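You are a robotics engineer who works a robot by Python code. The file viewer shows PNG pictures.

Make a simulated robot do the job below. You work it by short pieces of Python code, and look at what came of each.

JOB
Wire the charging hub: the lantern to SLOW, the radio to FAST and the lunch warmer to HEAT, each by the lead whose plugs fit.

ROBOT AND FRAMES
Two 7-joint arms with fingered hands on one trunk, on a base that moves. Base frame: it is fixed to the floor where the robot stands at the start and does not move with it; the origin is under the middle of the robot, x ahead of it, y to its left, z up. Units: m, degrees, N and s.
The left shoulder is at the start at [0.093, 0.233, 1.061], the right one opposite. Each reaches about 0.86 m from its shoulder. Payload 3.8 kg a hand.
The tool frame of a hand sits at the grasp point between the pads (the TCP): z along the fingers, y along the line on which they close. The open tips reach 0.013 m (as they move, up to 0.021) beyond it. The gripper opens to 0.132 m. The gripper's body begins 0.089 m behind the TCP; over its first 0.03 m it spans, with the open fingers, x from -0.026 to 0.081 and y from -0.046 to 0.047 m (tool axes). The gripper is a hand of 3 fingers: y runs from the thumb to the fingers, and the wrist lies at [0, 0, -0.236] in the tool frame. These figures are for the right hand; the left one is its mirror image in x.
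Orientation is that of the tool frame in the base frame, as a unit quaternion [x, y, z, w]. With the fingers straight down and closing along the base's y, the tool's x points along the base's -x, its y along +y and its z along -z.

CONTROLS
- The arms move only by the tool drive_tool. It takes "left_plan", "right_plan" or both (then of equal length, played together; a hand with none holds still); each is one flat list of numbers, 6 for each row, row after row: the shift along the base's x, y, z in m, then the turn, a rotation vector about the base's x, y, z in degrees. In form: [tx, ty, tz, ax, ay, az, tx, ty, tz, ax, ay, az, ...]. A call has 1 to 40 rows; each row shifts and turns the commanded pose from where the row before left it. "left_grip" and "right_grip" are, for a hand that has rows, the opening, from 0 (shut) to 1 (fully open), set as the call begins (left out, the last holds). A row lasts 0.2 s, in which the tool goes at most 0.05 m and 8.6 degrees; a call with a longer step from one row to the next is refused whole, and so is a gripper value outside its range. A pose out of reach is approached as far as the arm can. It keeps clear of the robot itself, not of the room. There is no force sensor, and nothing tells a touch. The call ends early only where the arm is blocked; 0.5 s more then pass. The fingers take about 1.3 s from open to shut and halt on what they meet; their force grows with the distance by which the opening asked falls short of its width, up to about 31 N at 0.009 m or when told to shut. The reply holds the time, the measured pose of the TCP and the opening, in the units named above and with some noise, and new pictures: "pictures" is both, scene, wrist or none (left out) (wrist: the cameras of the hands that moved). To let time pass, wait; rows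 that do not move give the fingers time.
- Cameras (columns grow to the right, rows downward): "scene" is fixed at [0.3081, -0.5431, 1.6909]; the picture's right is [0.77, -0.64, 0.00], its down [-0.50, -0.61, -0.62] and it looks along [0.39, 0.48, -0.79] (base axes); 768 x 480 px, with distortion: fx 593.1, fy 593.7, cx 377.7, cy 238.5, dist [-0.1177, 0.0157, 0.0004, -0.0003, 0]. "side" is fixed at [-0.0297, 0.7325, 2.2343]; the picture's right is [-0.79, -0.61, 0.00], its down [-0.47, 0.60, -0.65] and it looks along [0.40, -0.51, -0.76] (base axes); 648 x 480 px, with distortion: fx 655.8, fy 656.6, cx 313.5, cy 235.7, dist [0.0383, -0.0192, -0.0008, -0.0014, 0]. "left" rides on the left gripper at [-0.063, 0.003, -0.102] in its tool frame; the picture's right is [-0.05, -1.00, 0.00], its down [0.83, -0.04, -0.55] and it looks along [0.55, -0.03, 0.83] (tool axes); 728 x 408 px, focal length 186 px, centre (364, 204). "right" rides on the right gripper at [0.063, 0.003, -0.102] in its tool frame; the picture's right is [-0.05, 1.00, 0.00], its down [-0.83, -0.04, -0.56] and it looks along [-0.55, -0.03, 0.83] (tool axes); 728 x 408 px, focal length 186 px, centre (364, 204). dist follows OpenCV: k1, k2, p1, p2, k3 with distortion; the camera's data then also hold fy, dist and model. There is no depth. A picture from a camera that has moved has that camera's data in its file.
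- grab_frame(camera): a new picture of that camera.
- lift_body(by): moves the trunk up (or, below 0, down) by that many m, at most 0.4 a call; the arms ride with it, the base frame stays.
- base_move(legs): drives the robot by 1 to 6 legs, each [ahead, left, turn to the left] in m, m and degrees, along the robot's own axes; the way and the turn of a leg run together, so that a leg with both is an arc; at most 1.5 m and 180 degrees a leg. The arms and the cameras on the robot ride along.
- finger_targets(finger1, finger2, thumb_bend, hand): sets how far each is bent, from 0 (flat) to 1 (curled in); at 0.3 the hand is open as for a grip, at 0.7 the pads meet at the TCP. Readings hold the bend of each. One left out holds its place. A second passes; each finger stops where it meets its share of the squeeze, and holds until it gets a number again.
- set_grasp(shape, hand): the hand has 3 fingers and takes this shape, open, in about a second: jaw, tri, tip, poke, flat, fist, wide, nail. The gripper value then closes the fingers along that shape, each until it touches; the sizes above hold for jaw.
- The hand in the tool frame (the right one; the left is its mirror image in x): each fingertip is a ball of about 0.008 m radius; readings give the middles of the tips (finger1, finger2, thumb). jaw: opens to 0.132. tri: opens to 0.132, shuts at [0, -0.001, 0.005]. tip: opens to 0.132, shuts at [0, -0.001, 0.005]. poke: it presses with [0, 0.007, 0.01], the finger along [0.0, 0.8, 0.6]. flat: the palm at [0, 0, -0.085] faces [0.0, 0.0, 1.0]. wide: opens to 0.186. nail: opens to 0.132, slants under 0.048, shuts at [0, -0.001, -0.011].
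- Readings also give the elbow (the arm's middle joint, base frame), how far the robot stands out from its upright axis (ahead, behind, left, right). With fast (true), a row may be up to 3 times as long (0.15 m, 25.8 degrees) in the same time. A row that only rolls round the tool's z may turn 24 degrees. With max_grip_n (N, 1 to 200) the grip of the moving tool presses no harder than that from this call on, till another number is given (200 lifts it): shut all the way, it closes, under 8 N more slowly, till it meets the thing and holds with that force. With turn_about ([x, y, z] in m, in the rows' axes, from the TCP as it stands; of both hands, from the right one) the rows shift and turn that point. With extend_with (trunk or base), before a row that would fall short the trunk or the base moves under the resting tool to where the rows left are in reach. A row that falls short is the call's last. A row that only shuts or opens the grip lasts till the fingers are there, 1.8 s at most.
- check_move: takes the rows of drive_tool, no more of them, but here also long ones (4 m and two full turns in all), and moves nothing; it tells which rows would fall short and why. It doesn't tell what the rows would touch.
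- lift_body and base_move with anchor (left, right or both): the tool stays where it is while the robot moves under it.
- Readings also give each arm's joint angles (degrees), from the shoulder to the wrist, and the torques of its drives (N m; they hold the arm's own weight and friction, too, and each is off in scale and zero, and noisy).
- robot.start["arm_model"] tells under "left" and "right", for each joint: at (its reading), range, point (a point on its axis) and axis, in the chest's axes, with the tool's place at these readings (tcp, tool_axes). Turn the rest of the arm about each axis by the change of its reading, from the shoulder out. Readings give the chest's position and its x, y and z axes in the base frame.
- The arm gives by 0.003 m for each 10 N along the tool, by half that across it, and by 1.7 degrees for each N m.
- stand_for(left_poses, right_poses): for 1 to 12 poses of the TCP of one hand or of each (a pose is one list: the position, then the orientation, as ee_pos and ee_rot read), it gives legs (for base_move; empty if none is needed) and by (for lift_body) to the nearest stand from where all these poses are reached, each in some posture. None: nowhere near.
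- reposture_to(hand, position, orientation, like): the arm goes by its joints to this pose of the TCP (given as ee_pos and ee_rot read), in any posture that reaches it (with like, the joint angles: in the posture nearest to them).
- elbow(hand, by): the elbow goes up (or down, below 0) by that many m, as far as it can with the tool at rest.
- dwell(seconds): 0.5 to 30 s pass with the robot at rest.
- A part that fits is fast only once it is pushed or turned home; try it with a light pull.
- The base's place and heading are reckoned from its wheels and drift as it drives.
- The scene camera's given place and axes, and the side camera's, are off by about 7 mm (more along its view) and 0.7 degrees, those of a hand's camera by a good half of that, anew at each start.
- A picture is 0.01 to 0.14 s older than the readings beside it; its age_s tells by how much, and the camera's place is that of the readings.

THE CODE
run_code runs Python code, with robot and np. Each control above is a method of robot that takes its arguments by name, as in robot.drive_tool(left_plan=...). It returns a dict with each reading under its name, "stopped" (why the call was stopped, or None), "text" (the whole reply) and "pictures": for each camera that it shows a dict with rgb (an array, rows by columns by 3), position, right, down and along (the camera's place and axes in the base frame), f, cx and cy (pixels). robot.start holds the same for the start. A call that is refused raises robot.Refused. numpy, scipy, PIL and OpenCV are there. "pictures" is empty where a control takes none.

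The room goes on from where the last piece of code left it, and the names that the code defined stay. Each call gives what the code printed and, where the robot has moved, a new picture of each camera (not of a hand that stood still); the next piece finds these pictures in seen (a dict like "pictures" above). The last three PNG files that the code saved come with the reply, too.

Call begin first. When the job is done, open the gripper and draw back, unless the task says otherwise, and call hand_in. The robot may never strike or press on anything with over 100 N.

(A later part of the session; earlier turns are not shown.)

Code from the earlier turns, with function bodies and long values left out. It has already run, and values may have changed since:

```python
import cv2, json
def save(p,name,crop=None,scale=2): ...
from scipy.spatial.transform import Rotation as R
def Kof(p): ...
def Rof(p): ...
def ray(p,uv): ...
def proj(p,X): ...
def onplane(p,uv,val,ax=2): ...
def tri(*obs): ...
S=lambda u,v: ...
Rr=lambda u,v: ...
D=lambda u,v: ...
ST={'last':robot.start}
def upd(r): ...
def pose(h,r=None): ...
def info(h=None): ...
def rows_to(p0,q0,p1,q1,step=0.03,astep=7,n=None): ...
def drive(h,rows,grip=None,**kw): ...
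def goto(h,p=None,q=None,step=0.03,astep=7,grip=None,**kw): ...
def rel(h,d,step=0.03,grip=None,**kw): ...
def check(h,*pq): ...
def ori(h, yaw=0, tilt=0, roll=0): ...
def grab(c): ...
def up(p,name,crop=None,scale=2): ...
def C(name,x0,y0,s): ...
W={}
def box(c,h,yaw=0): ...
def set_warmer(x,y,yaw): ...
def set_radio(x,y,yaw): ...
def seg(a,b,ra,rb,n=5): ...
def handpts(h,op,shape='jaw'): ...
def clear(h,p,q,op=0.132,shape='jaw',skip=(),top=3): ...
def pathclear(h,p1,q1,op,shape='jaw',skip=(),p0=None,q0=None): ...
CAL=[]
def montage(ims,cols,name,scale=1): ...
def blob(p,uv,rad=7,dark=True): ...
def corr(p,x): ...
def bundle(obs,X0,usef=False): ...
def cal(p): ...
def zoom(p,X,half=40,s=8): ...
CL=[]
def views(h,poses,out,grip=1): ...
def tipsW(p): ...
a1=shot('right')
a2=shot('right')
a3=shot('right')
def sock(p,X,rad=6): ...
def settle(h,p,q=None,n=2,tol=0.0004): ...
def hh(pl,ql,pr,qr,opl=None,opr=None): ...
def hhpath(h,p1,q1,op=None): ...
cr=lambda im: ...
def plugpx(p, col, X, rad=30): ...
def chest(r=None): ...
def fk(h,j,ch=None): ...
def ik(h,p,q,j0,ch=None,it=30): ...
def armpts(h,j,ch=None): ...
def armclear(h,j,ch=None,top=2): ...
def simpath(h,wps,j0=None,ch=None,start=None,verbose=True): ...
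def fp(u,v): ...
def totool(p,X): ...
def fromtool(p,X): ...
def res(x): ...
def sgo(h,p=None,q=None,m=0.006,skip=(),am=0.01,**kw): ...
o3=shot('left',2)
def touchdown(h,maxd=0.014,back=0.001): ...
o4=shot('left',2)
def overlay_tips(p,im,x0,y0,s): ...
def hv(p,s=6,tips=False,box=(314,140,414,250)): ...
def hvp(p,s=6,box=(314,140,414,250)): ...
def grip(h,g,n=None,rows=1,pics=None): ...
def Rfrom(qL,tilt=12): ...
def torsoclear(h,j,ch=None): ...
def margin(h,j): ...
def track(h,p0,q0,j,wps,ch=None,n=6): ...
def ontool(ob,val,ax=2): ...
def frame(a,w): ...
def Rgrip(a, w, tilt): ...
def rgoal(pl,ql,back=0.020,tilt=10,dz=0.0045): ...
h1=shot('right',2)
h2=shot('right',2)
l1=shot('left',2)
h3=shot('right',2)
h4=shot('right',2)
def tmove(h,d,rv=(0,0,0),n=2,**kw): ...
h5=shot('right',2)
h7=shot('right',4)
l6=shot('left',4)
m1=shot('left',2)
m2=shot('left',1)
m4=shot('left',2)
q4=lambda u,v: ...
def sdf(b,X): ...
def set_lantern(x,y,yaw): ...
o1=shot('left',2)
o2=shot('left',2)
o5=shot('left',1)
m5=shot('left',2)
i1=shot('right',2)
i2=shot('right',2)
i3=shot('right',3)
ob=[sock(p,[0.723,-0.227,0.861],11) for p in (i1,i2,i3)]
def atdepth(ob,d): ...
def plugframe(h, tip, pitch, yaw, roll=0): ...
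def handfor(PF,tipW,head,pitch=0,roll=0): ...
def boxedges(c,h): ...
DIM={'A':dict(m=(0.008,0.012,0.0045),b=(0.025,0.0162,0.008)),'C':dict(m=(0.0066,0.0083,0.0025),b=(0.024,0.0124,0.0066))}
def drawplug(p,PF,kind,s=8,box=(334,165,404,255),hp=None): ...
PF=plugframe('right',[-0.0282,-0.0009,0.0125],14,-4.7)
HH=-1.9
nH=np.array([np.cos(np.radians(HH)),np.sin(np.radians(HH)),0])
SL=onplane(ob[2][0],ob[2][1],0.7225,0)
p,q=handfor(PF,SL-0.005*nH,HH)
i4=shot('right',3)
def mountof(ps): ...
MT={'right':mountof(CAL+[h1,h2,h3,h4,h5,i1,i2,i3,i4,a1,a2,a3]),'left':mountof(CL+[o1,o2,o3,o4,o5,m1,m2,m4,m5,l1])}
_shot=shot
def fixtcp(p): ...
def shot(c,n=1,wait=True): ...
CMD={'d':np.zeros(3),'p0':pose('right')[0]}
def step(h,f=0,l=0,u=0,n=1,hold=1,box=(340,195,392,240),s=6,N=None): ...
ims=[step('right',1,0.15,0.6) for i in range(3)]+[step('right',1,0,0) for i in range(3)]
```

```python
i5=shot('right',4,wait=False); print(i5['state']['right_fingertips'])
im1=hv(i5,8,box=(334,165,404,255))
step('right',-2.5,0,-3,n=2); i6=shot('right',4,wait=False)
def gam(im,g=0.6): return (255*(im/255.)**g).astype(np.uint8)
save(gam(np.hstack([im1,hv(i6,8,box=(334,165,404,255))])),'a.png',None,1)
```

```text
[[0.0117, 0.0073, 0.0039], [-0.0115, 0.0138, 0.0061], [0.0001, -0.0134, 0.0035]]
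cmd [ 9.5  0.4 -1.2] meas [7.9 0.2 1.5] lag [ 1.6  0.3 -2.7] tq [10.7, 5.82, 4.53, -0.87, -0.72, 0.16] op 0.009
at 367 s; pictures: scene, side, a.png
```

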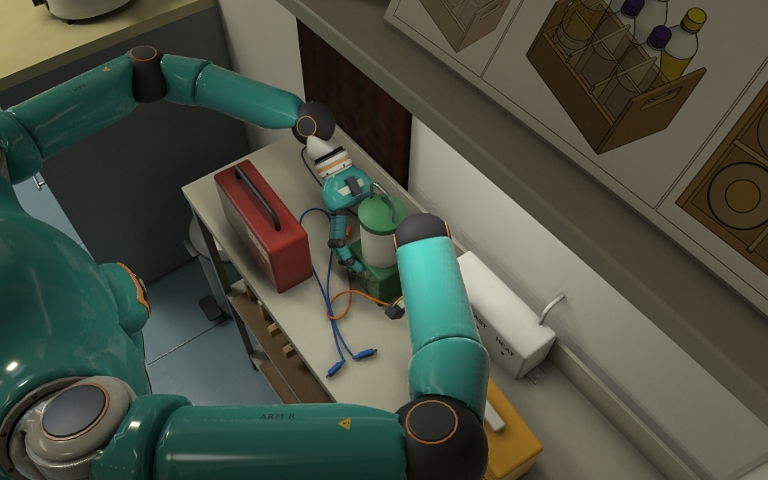

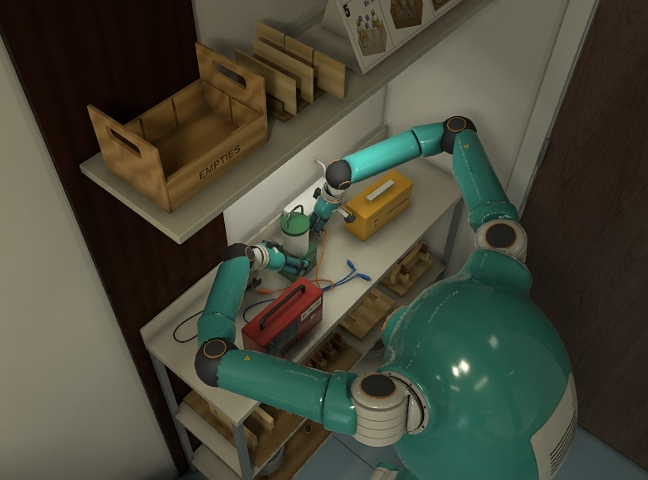

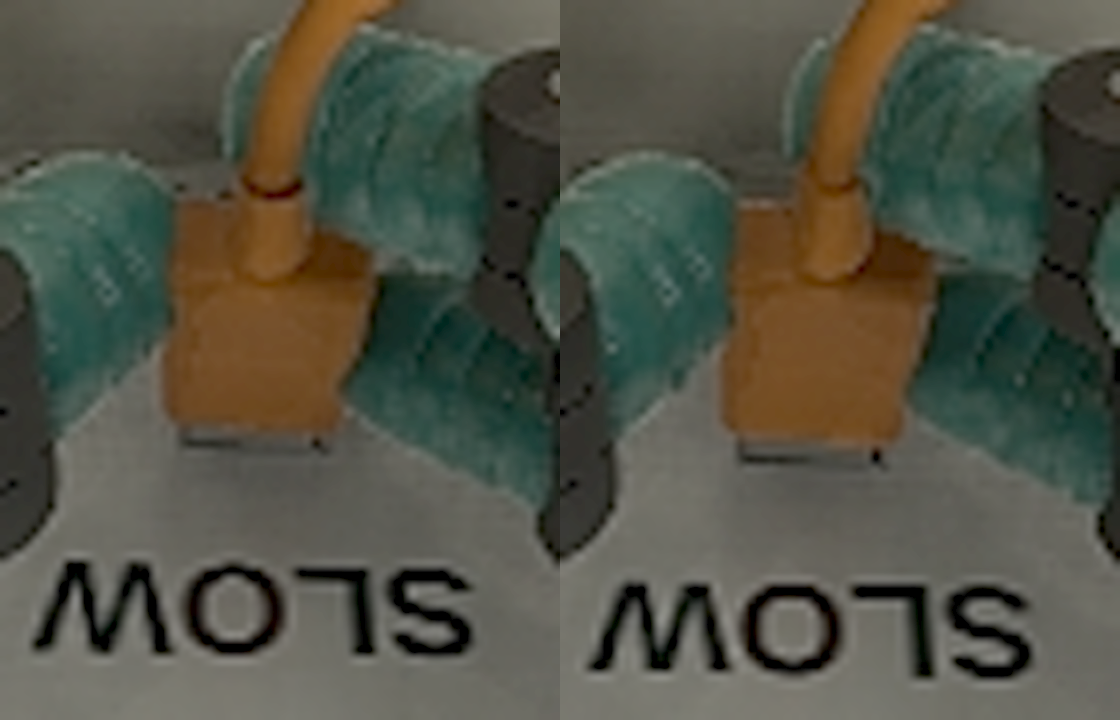

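```python
BX=(340,175,395,235)
ims=[step('right',0.3,0.3,-1.3,box=BX,s=7) for i in range(4)]
montage([gam(i) for i in ims],4,'a.png')
```

```text
cmd [ 9.8  0.8 -2.5] meas [ 7.1 -0.2 -0.3] lag [ 2.7  0.9 -2.2] tq [10.35, 5.48, 4.31, -1.21, -1.01, 0.26] op 0.0091
cmd [10.1  1.  -3.8] meas [ 8.   1.1 -1. ] lag [ 2.1 -0.  -2.8] tq [10.78, 5.13, 4.51, -1.89, -1.04, 0.28] op 0.0092
cmd [10.4  1.4 -5.1] meas [ 8.9  0.8 -1.5] lag [ 1.5  0.6 -3.6] tq [10.52, 5.08, 4.28, -1.67, -1.03, 0.24] op 0.0096
cmd [10.7  1.6 -6.4] meas [ 8.7  1.4 -2.7] lag [ 2.   0.3 -3.7] tq [9.81, 5.32, 4.1, -1.53, -1.03, 0.26] op 0.0097
at 370 s; pictures: scene, right, side, a.png
```

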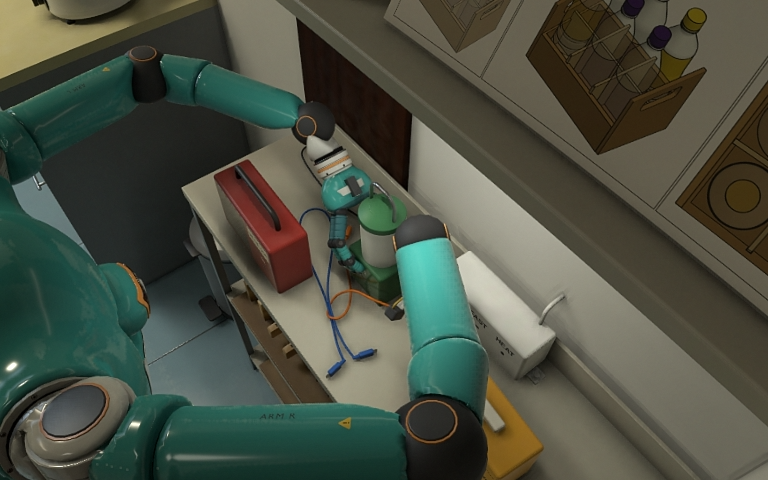

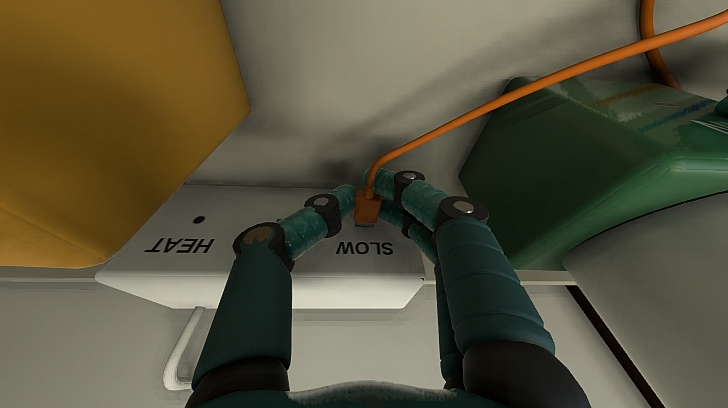

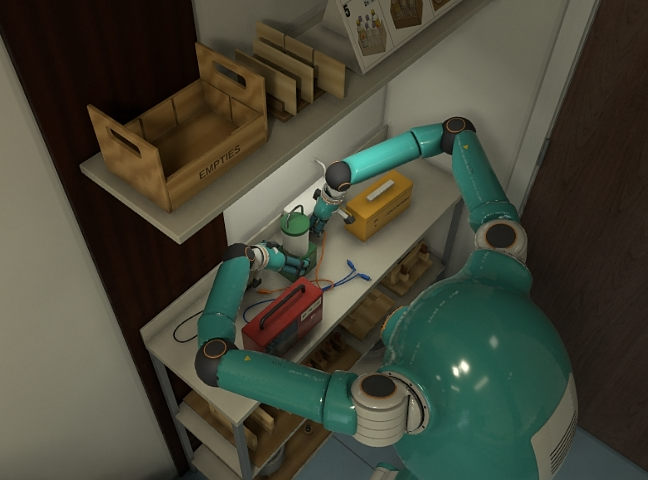

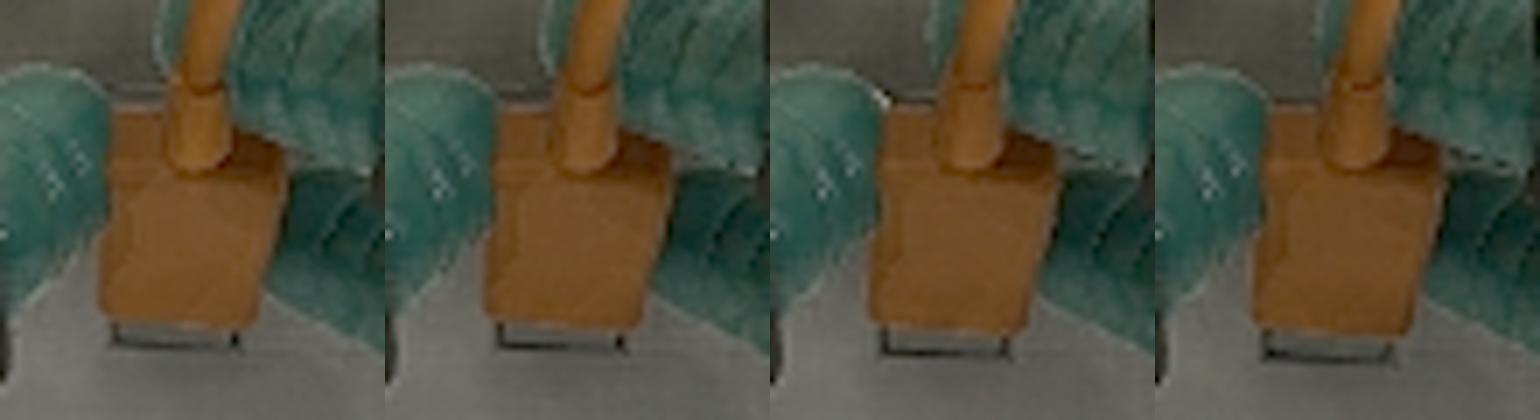

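```python
ims=[step('right',0,-0.5,1.8,box=BX,s=7)]+[step('right',1.2,0,0,box=BX,s=7) for i in range(3)]
montage([gam(i) for i in ims],4,'a.png')
```

```text
cmd [10.7  1.2 -4.6] meas [ 8.6  0.8 -2.2] lag [ 2.1  0.4 -2.4] tq [11.51, 5.7, 4.63, -1.93, -0.8, 0.24] op 0.0097
cmd [11.9  1.2 -4.6] meas [ 8.8  0.7 -1.9] lag [ 3.1  0.5 -2.7] tq [11.74, 5.35, 4.86, -2.85, -1.48, 0.49] op 0.0097
cmd [13.1  1.2 -4.6] meas [ 9.1  0.8 -2.4] lag [ 4.   0.3 -2.2] tq [12.43, 4.73, 5.42, -3.85, -2.0, 0.78] op 0.0097
cmd [14.3  1.2 -4.6] meas [ 8.6  0.3 -1.9] lag [ 5.7  0.9 -2.7] tq [12.58, 5.0, 5.36, -3.88, -2.2, 0.93] op 0.0097
at 373 s; pictures: scene, side, a.png
```

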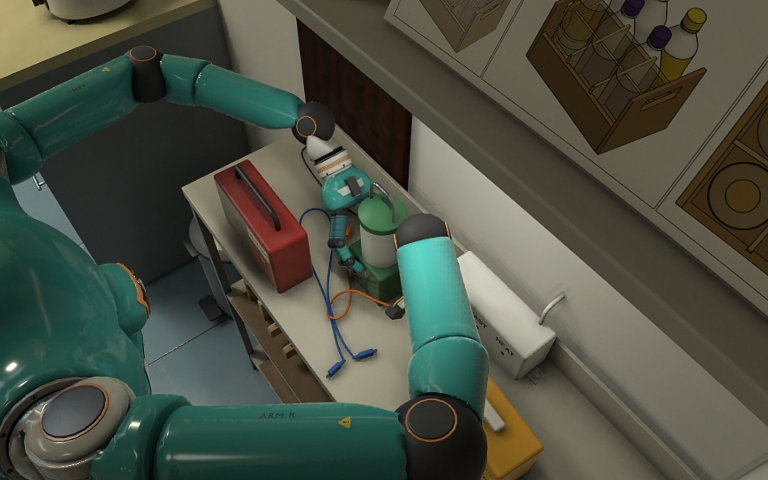

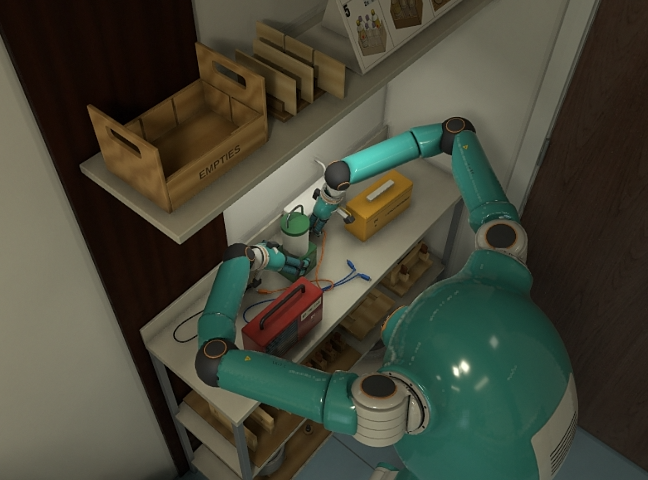

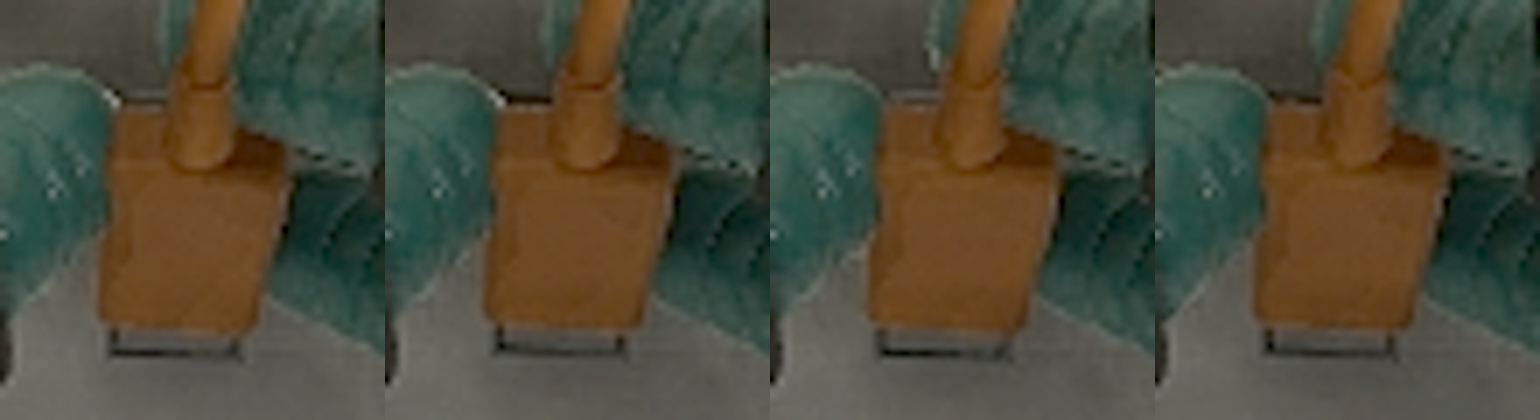

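```python
ims=[step('right',0,0,1.3,box=BX,s=7),step('right',0,0,1.3,box=BX,s=7),step('right',0,-1.5,0,box=BX,s=7),step('right',0,2.5,0,box=BX,s=7)]
montage([gam(i) for i in ims],4,'a.png')
```

```text
cmd [14.3  1.2 -3.3] meas [ 8.6  0.2 -1.4] lag [ 5.7  1.  -1.9] tq [13.04, 5.51, 5.89, -4.43, -2.07, 0.9] op 0.0097
cmd [14.3  1.2 -2. ] meas [ 9.1  1.  -1.8] lag [ 5.2  0.1 -0.2] tq [13.21, 5.52, 6.04, -3.91, -2.07, 0.89] op 0.0097
cmd [14.3 -0.3 -2. ] meas [ 9.3  0.6 -1.7] lag [ 5.  -1.  -0.3] tq [13.22, 6.83, 6.0, -4.38, -2.52, 0.94] op 0.0095
cmd [14.3  2.2 -2. ] meas [ 9.3  1.3 -1.7] lag [ 5.   0.8 -0.3] tq [13.28, 4.81, 5.97, -3.52, -2.08, 1.0] op 0.0095
at 375 s; pictures: scene, side, a.png
```

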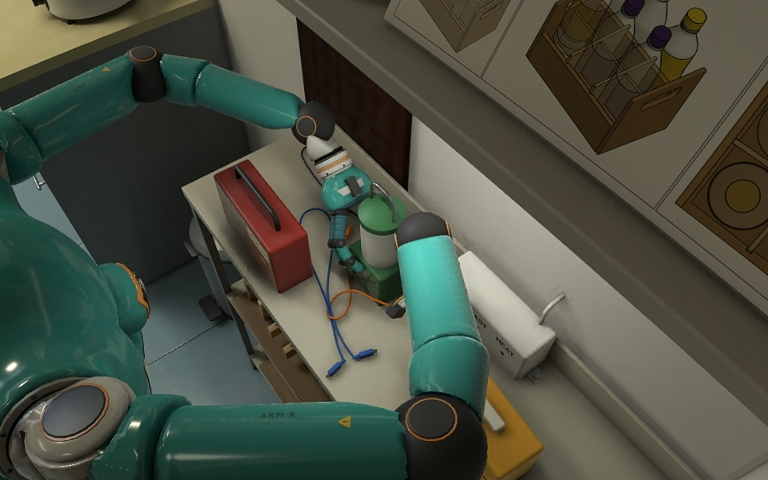

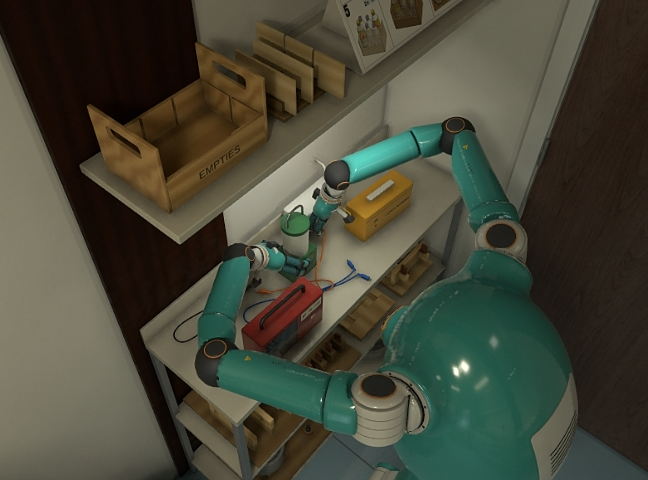

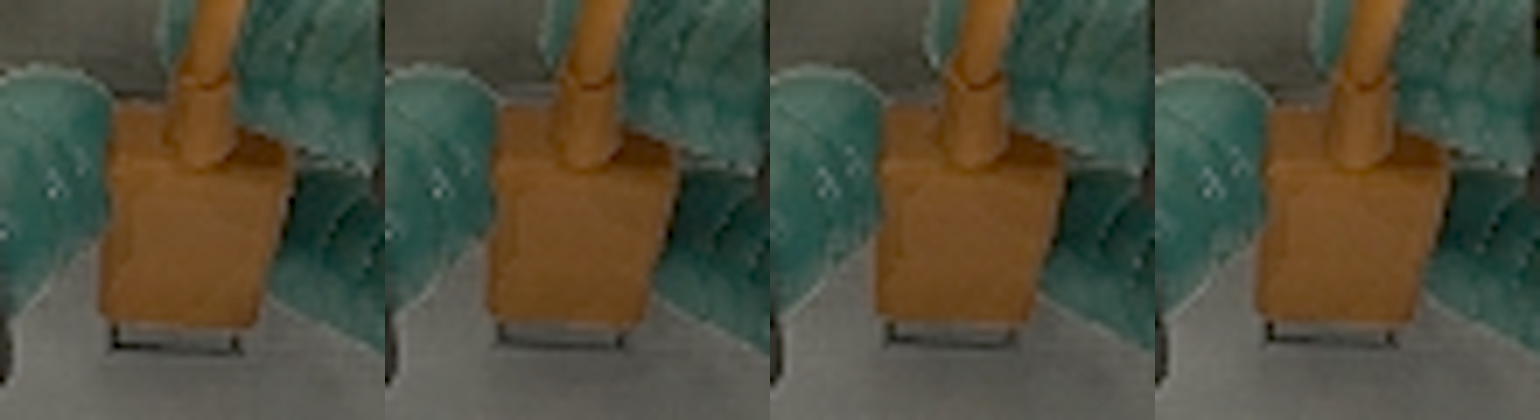

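```python
step('right',-3,-0.8,0)
for p in (h7,l6,h4,l1,o5): fixtcp(p)
def pxl(p,X,half,s):
    uv=proj(cal(p),X)[0]; return int(uv[0])-half,int(uv[1])-half
# side view l6: intersect with the plug's centre plane (right tool y=0)
def ontoolplane(p,uv,hp,ax,val):
    o,v=ray(cal(p),uv); o=totool(hp,o); v=hp['tcp'][1].inv().apply(v); return o+v*(val-o[ax])/v[ax]
im=gam(hv(l6,12,box=(340,30,400,140))); save(np.hstack([im,gam(hv(h7,12,box=(335,150,395,260)))]),'a.png',None,0.75)
```

```text
cmd [11.3  1.4 -2. ] meas [10.2  1.5 -1.1] lag [ 1.1 -0.2 -0.9] tq [11.57, 5.76, 5.11, -1.94, -1.24, 0.53] op 0.0095
at 381 s; pictures: scene, side, a.png
```

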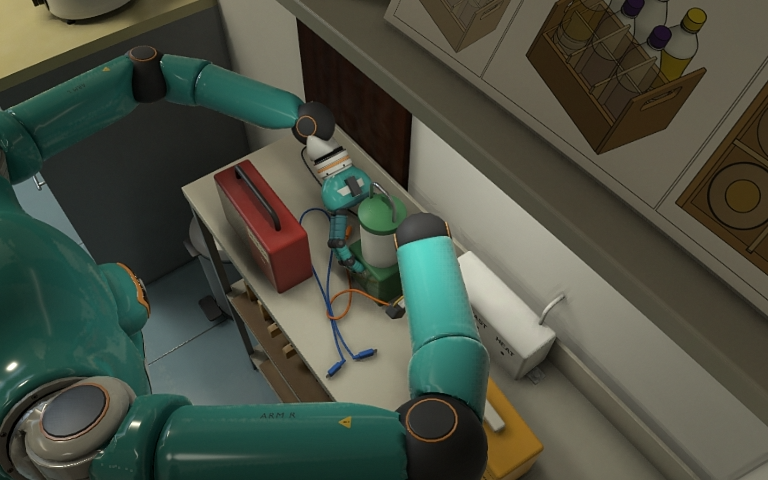

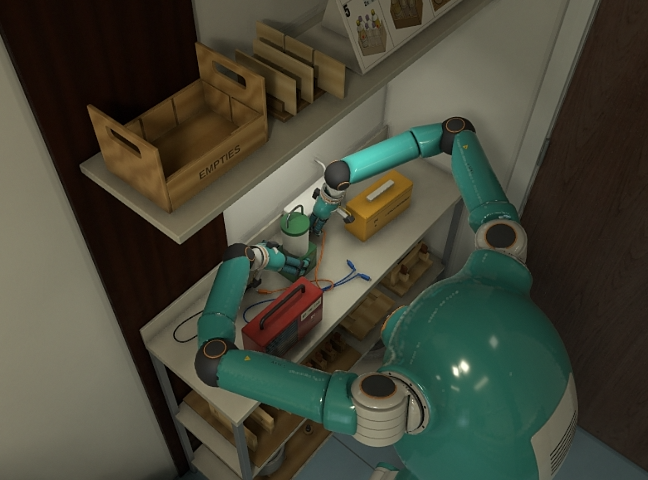

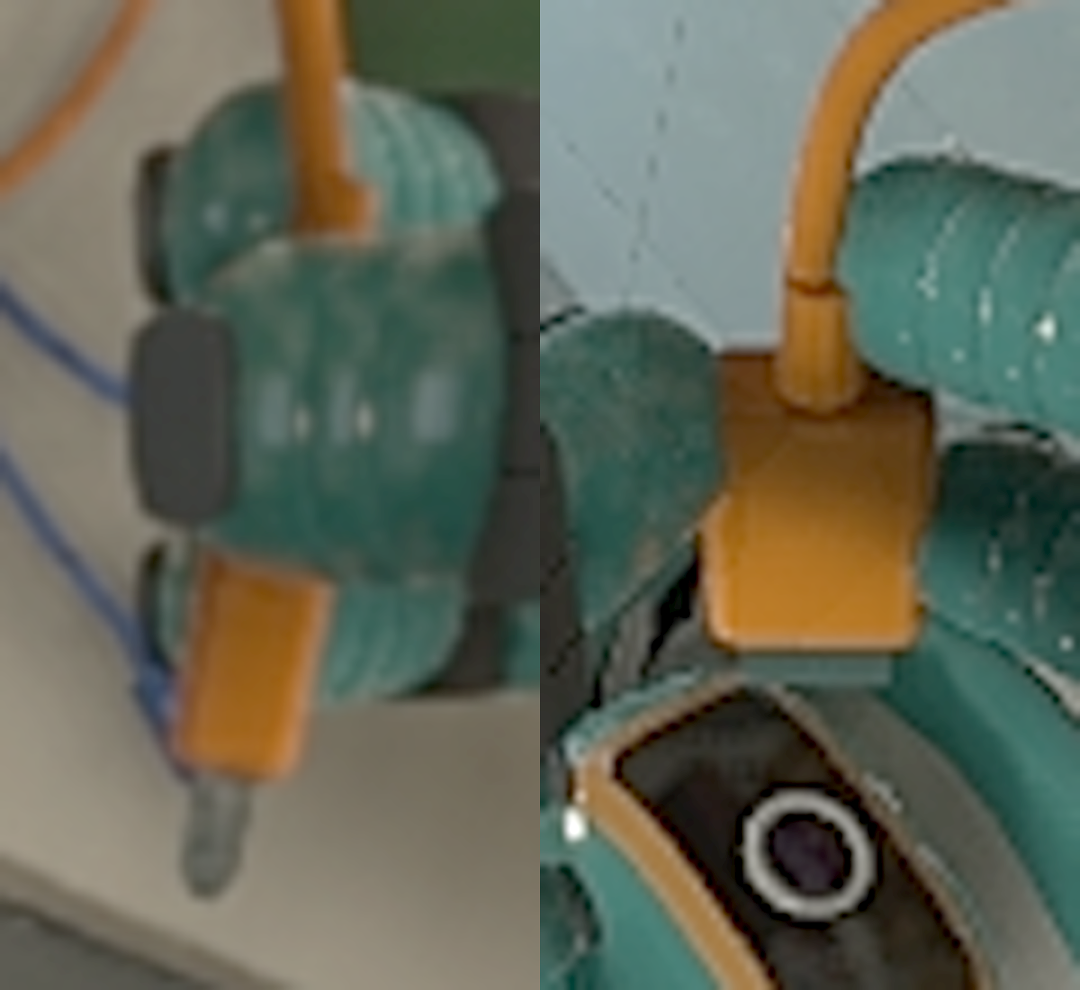

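```python
q9=lambda u,v:(340+(u+.5)/9-.5,30+(v+.5)/9-.5)
pts=[ontoolplane(l6,q9(*uv),h7,1,y) for uv,y in [((335,190),-0.002),((266,580),-0.008),((235,775),-0.008),((208,897),-0.005)]]
print(np.array(pts)*1000); d=pts[2]-pts[1]; print(np.degrees(np.arctan2(d[2],-d[0]))); d=pts[3]-pts[0]; print(np.degrees(np.arctan2(d[2],-d[0])))
print('nail',ontoolplane(l6,q9(135,415),h7,1,-0.015)*1000)
i7=shot('right',6,wait=False)
save(gam(np.hstack([hv(i7,12,box=(335,170,395,245)),hv(h7,12,box=(335,170,395,245))])),'a.png',None,1)
print(np.degrees((pose('right')[1]*q.inv()).as_rotvec()))
```

```text
[[ 10.3681  -2.      -0.1076]
 [-10.7392  -8.       4.7193]
 [-22.74    -8.       7.0788]
 [-31.5578  -5.       9.2812]]
11.123282042261714
12.62244026234744
nail [ -1.4921 -15.      12.865 ]
[-0.3569 -0.2587  0.1574]
at 382 s; pictures: a.png
```

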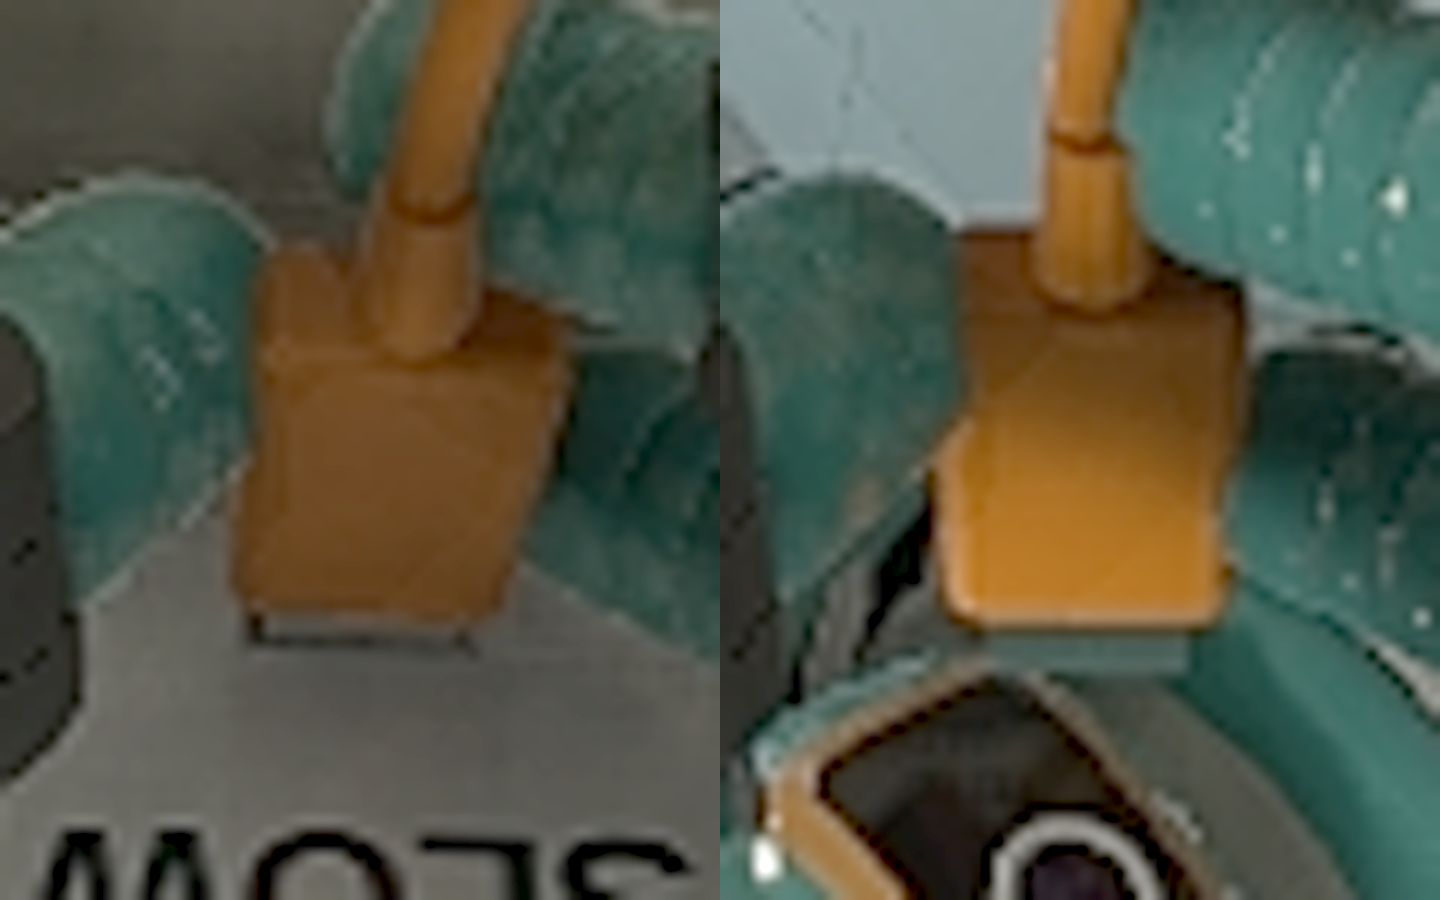

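```python
def pivot(h,tipT,pitch=0,yaw=0,roll=0,N=None,n=3):
    N=nH if N is None else N; Lt=np.array([-N[1],N[0],0]); p0,q0=pose(h); ta=q0.apply(tipT)
    rv=-pitch*Lt+np.array([0,0,yaw])+roll*N
    drive(h,[[0,0,0]+list(rv/n)]*n+[[0]*6],turn_about=[float(x) for x in ta])
    CMD['p0']=CMD['p0']+ta-R.from_rotvec(rv,degrees=True).apply(ta)
tipT=np.array([-0.026,-0.001,0.014])
pivot('right',tipT,pitch=8,yaw=2)
BX=(340,175,395,235)
ims=[step('right',0.5,0,0,box=BX,s=7)]+[step('right',1.5,0,0,box=BX,s=7) for i in range(3)]
montage([gam(i) for i in ims],4,'a.png')
step('right',-2,0,0);
```

```text
cmd [11.8  1.4 -2. ] meas [ 9.9  1.  -0. ] lag [ 1.9  0.3 -2. ] tq [11.01, 5.12, 4.92, -0.84, -0.8, 0.14] op 0.0094
cmd [13.3  1.4 -2. ] meas [10.1  1.1  0.4] lag [ 3.2  0.2 -2.4] tq [11.75, 5.86, 5.68, -2.11, -1.2, 0.34] op 0.0095
cmd [14.8  1.4 -2. ] meas [11.4  1.5 -0.1] lag [ 3.4 -0.1 -1.9] tq [11.78, 6.58, 5.69, -2.89, -1.84, 0.57] op 0.0095
cmd [16.3  1.4 -2. ] meas [12.6  0.5 -1.1] lag [ 3.7  0.8 -0.9] tq [12.0, 5.9, 5.61, -3.91, -2.16, 0.51] op 0.0095
cmd [14.3  1.4 -2. ] meas [12.5  0.9 -0.8] lag [ 1.8  0.4 -1.2] tq [10.78, 5.27, 5.6, -1.43, -1.21, 0.45] op 0.0095
at 386 s; pictures: scene, right, side, a.png
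```

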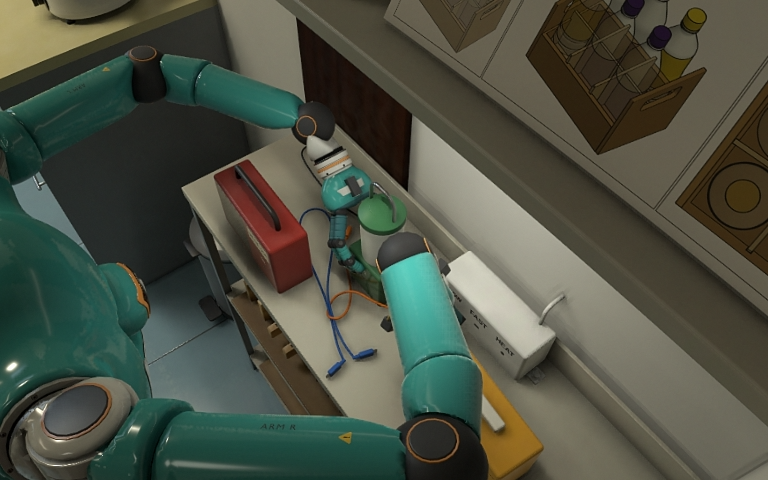

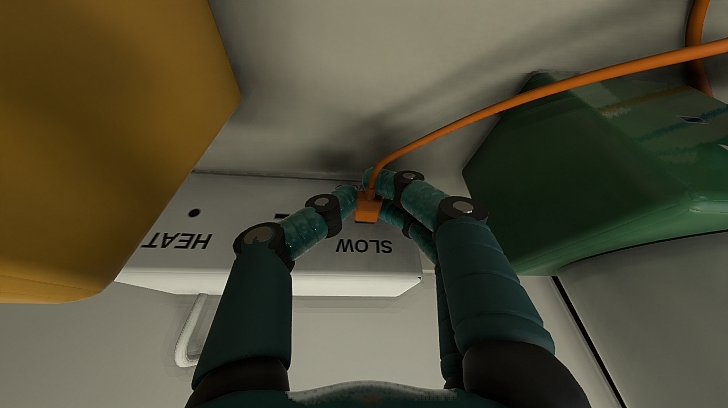

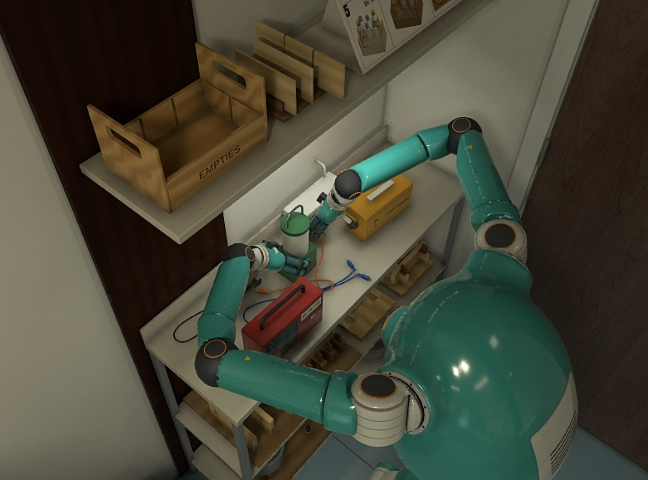

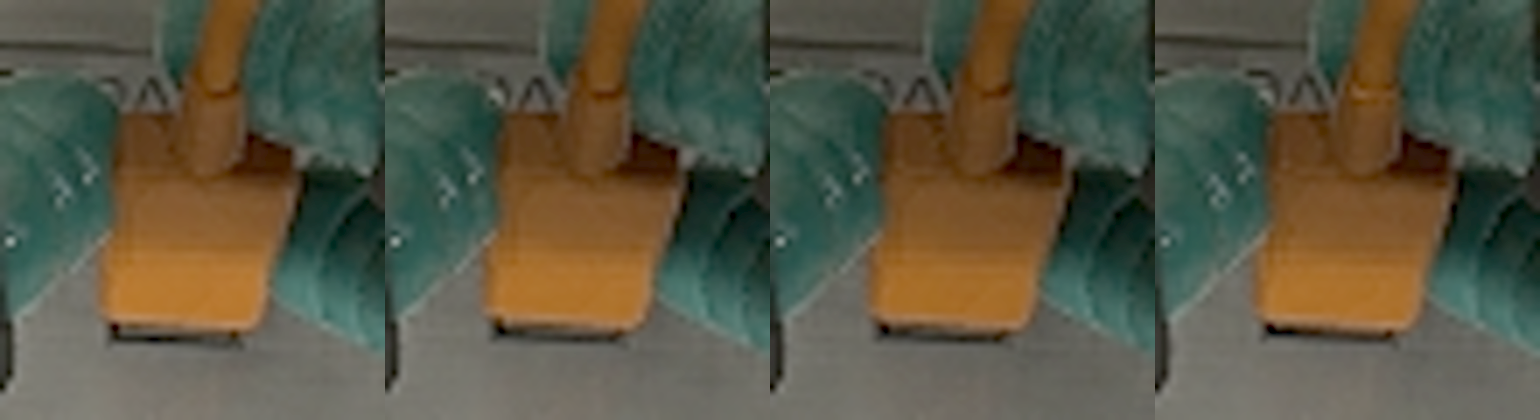

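```python
ims=[step('right',2.5,0,0.5,box=BX,s=7)]+[step('right',1.5,0,0,box=BX,s=7) for i in range(3)]
montage([gam(i) for i in ims],4,'a.png')
step('right',-3,0,0);
```

```text
cmd [16.8  1.4 -1.5] meas [12.8  0.7 -0.6] lag [ 4.   0.6 -0.9] tq [12.83, 5.79, 5.94, -3.53, -2.02, 0.6] op 0.0095
cmd [18.3  1.4 -1.5] meas [12.4  1.2 -0.5] lag [ 5.9  0.1 -1. ] tq [13.48, 5.75, 6.56, -4.75, -2.56, 0.66] op 0.0095
cmd [19.8  1.4 -1.5] meas [14.4  1.3 -1.2] lag [ 5.4  0.1 -0.3] tq [11.78, 5.46, 5.59, -3.38, -1.97, 0.5] op 0.0095
cmd [21.3  1.4 -1.5] meas [16.2  1.1 -1.2] lag [ 5.1  0.2 -0.3] tq [12.49, 6.1, 5.95, -3.39, -2.18, 0.59] op 0.0095
cmd [18.3  1.4 -1.5] meas [15.9  1.2 -1. ] lag [ 2.4  0.1 -0.5] tq [11.18, 5.49, 5.62, -1.26, -1.17, 0.43] op 0.0094
at 389 s; pictures: scene, right, side, a.png
```

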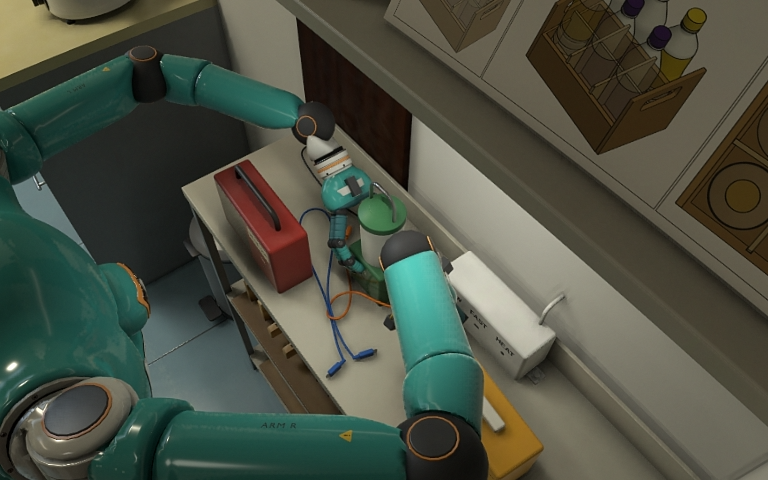

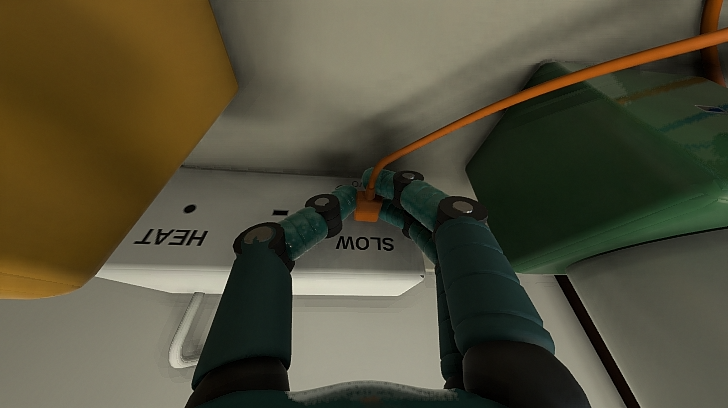

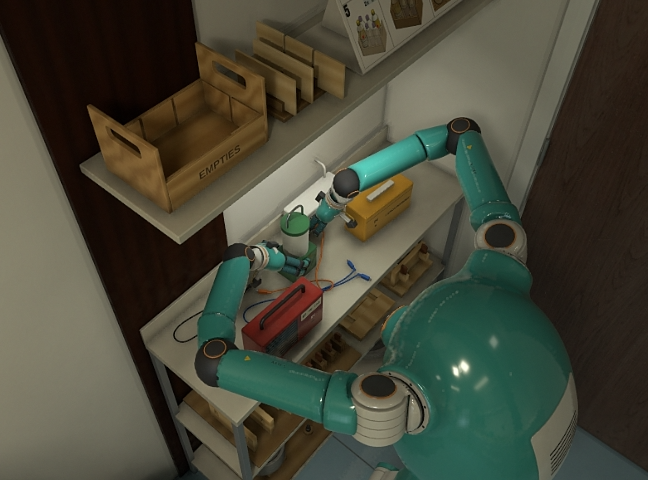

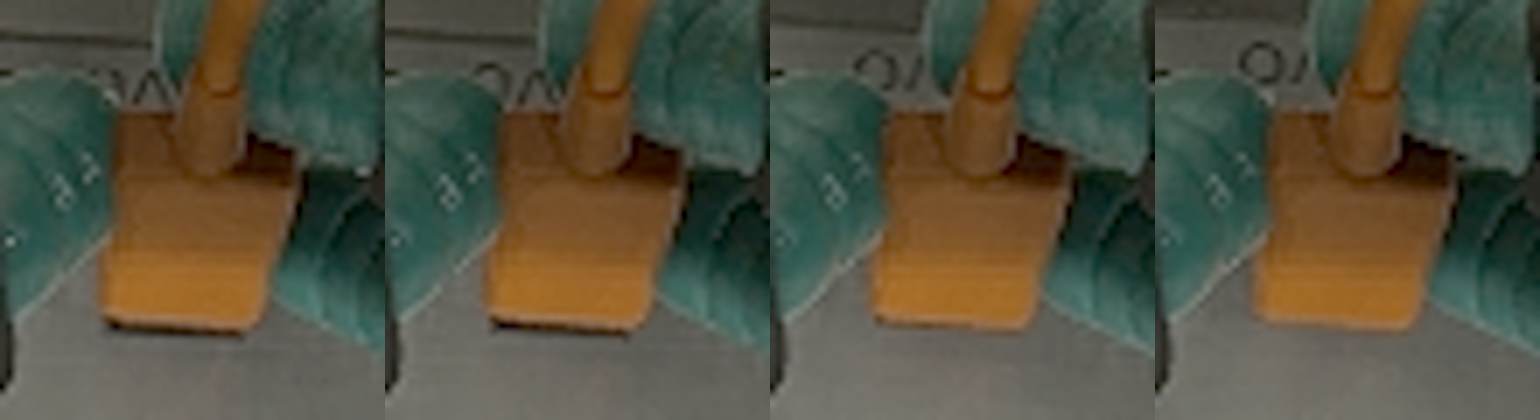

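```python
ims=[step('right',4,0,0,n=2,box=BX,s=7),step('right',1.5,0,0,box=BX,s=7),step('right',1.5,0,0,hold=2,box=BX,s=7)]
step('right',-8,0,0,n=3)
ims.append(step('right',-2.5,0,0,hold=2,box=BX,s=7))
step('right',1.5,0,0)
montage([gam(i) for i in ims],4,'a.png')
```

```text
cmd [22.3  1.4 -1.5] meas [16.5  1.  -1.5] lag [5.8 0.3 0. ] tq [12.77, 6.34, 5.76, -4.92, -2.82, 0.77] op 0.0095
cmd [23.8  1.4 -1.5] meas [16.6  1.  -1.4] lag [ 7.2  0.3 -0.1] tq [13.54, 6.23, 5.91, -5.42, -3.03, 0.72] op 0.0095
cmd [25.3  1.4 -1.5] meas [17.1  2.1 -0.9] lag [ 8.2 -0.7 -0.6] tq [13.8, 7.01, 6.81, -6.16, -3.46, 0.95] op 0.0095
cmd [17.3  1.4 -1.5] meas [17.3  0.8 -1.2] lag [ 0.   0.6 -0.3] tq [10.61, 4.52, 4.97, -1.0, -0.61, 0.31] op 0.0095
cmd [14.8  1.4 -1.5] meas [15.9  1.6 -0.3] lag [-1.1 -0.3 -1.2] tq [10.05, 3.89, 4.41, 1.32, 0.52, 0.06] op 0.0094
cmd [16.3  1.4 -1.5] meas [16.   1.5 -0.2] lag [ 0.3 -0.2 -1.3] tq [9.9, 3.68, 4.17, 1.03, 0.44, 0.01] op 0.0094
at 393 s; pictures: scene, side, a.png
```

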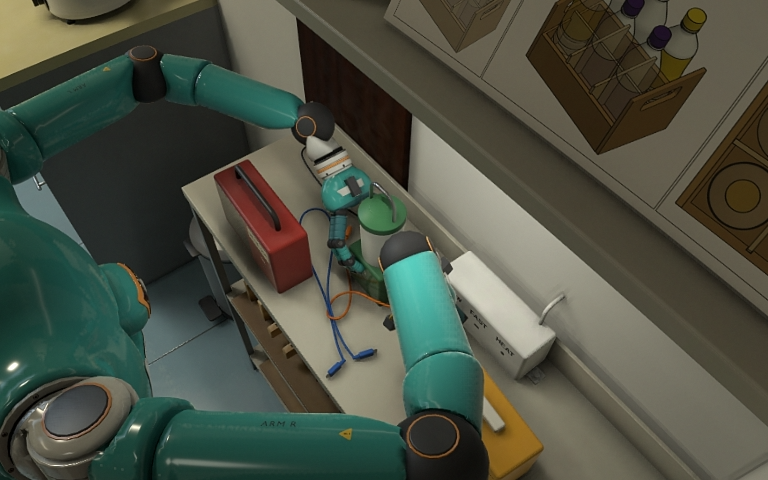

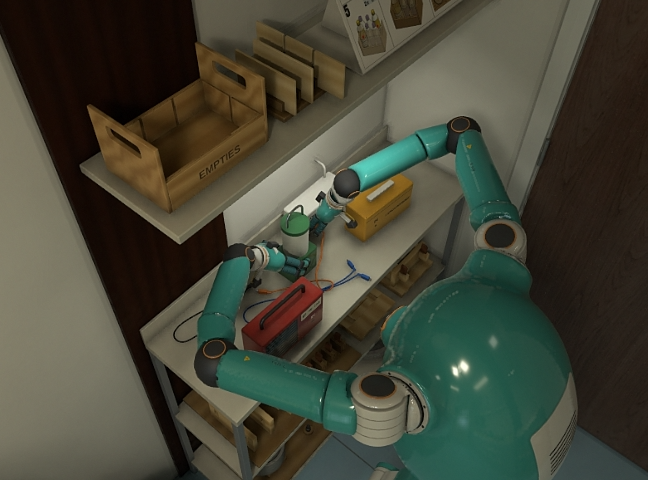

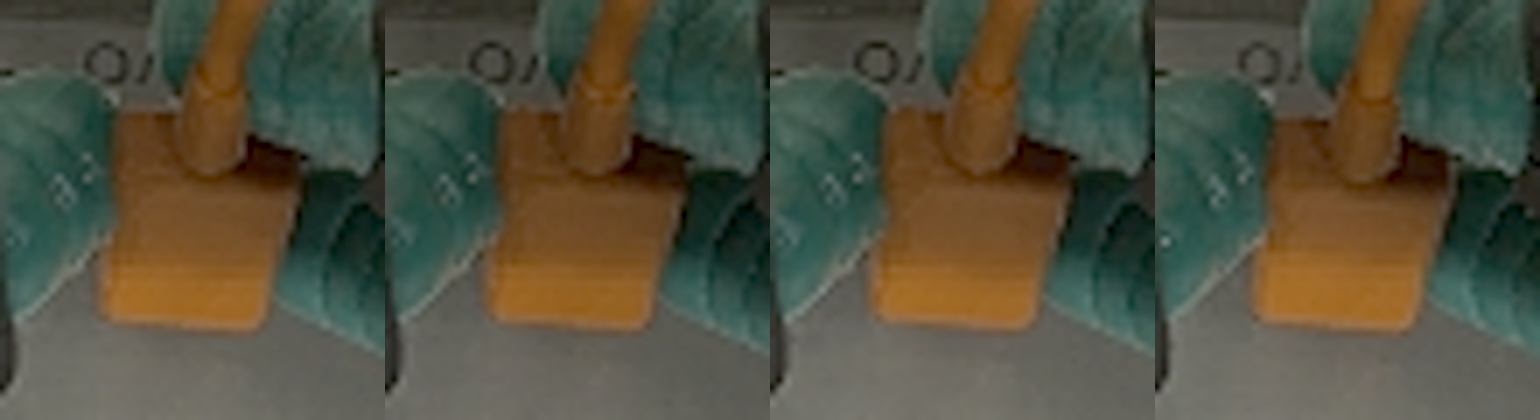

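```python
grip('right',0.24)
rel('right',[-0.006,0,0.03],0.008); j1=shot('right',3)
sgo('right',[0.69,-0.26,0.945],ori('right',0,10),m=0.003,grip=0.5)
sgo('right',[0.71,-0.275,0.95],ori('right',70,5)); j2=shot('right',3)
SLOW=SL.copy()
montage([gam(zoom(j,SL-0.01*nH,40,8)[0]) for j in (j1,j2)],2,'a.png')
```

```text
grip 0.0329 [[0.012, 0.0236, 0.0055], [-0.0125, 0.0248, 0.0048], [0.0002, -0.0249, 0.0043]] [0.6, 0.6, 0.6]
Traceback (most recent call last):
  File "code83", line 4, in <module>
    sgo('right',[0.69,-0.26,0.945],ori('right',0,10),m=0.003,grip=0.5)
    ~~~^^^^^^^^^^^^^^^^^^^^^^^^^^^^^^^^^^^^^^^^^^^^^^^^^^^^^^^^^^^^^^^
  File "code38", line 7, in sgo
    if c[0]<m: raise Exception('too close %s'%(c,))
               ^^^^^^^^^^^^^^^^^^^^^^^^^^^^^^^^^^^^
Exception: too close (0.0003, 'hub')
at 396 s; pictures: scene, right, side
```

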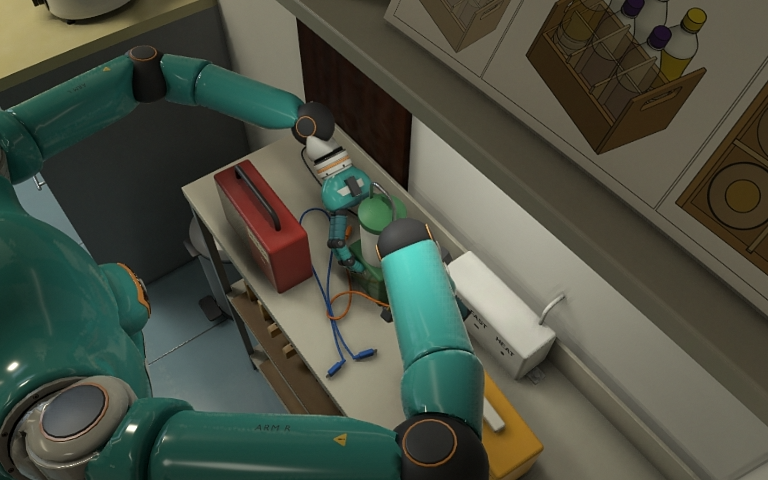

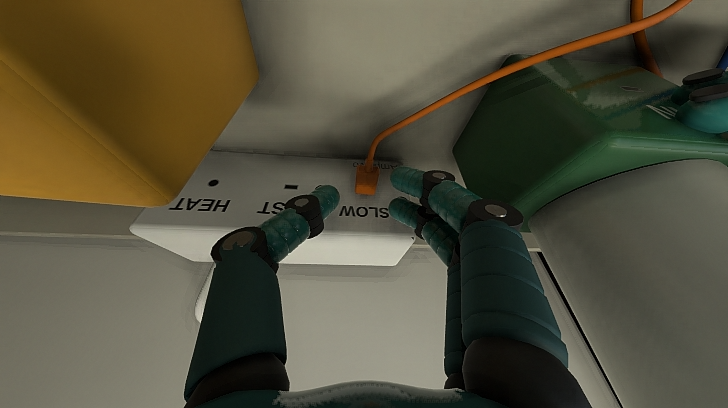

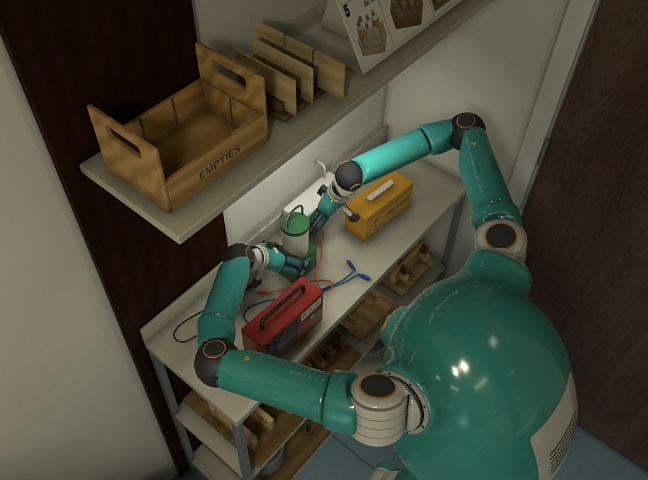

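```python
W['hub']=box([0.755,-0.289,0.863],[0.033,0.098,0.044],-1.9)
rel('right',[-0.005,-0.01,0.05],0.02)
sgo('right',[0.70,-0.27,0.96],ori('right',20,5),m=0.003,grip=0.6)
sgo('right',[0.719,-0.255,0.935],ori('right',88,0),m=0.003); j2=shot('right',3)
SLOW=np.array([0.7235,-0.2275,0.861])
montage([gam(zoom(j,SLOW-0.01*nH,40,8)[0]) for j in (j1,j2)],2,'a.png')
```

```text
at 401 s; pictures: scene, right, side, a.png
```

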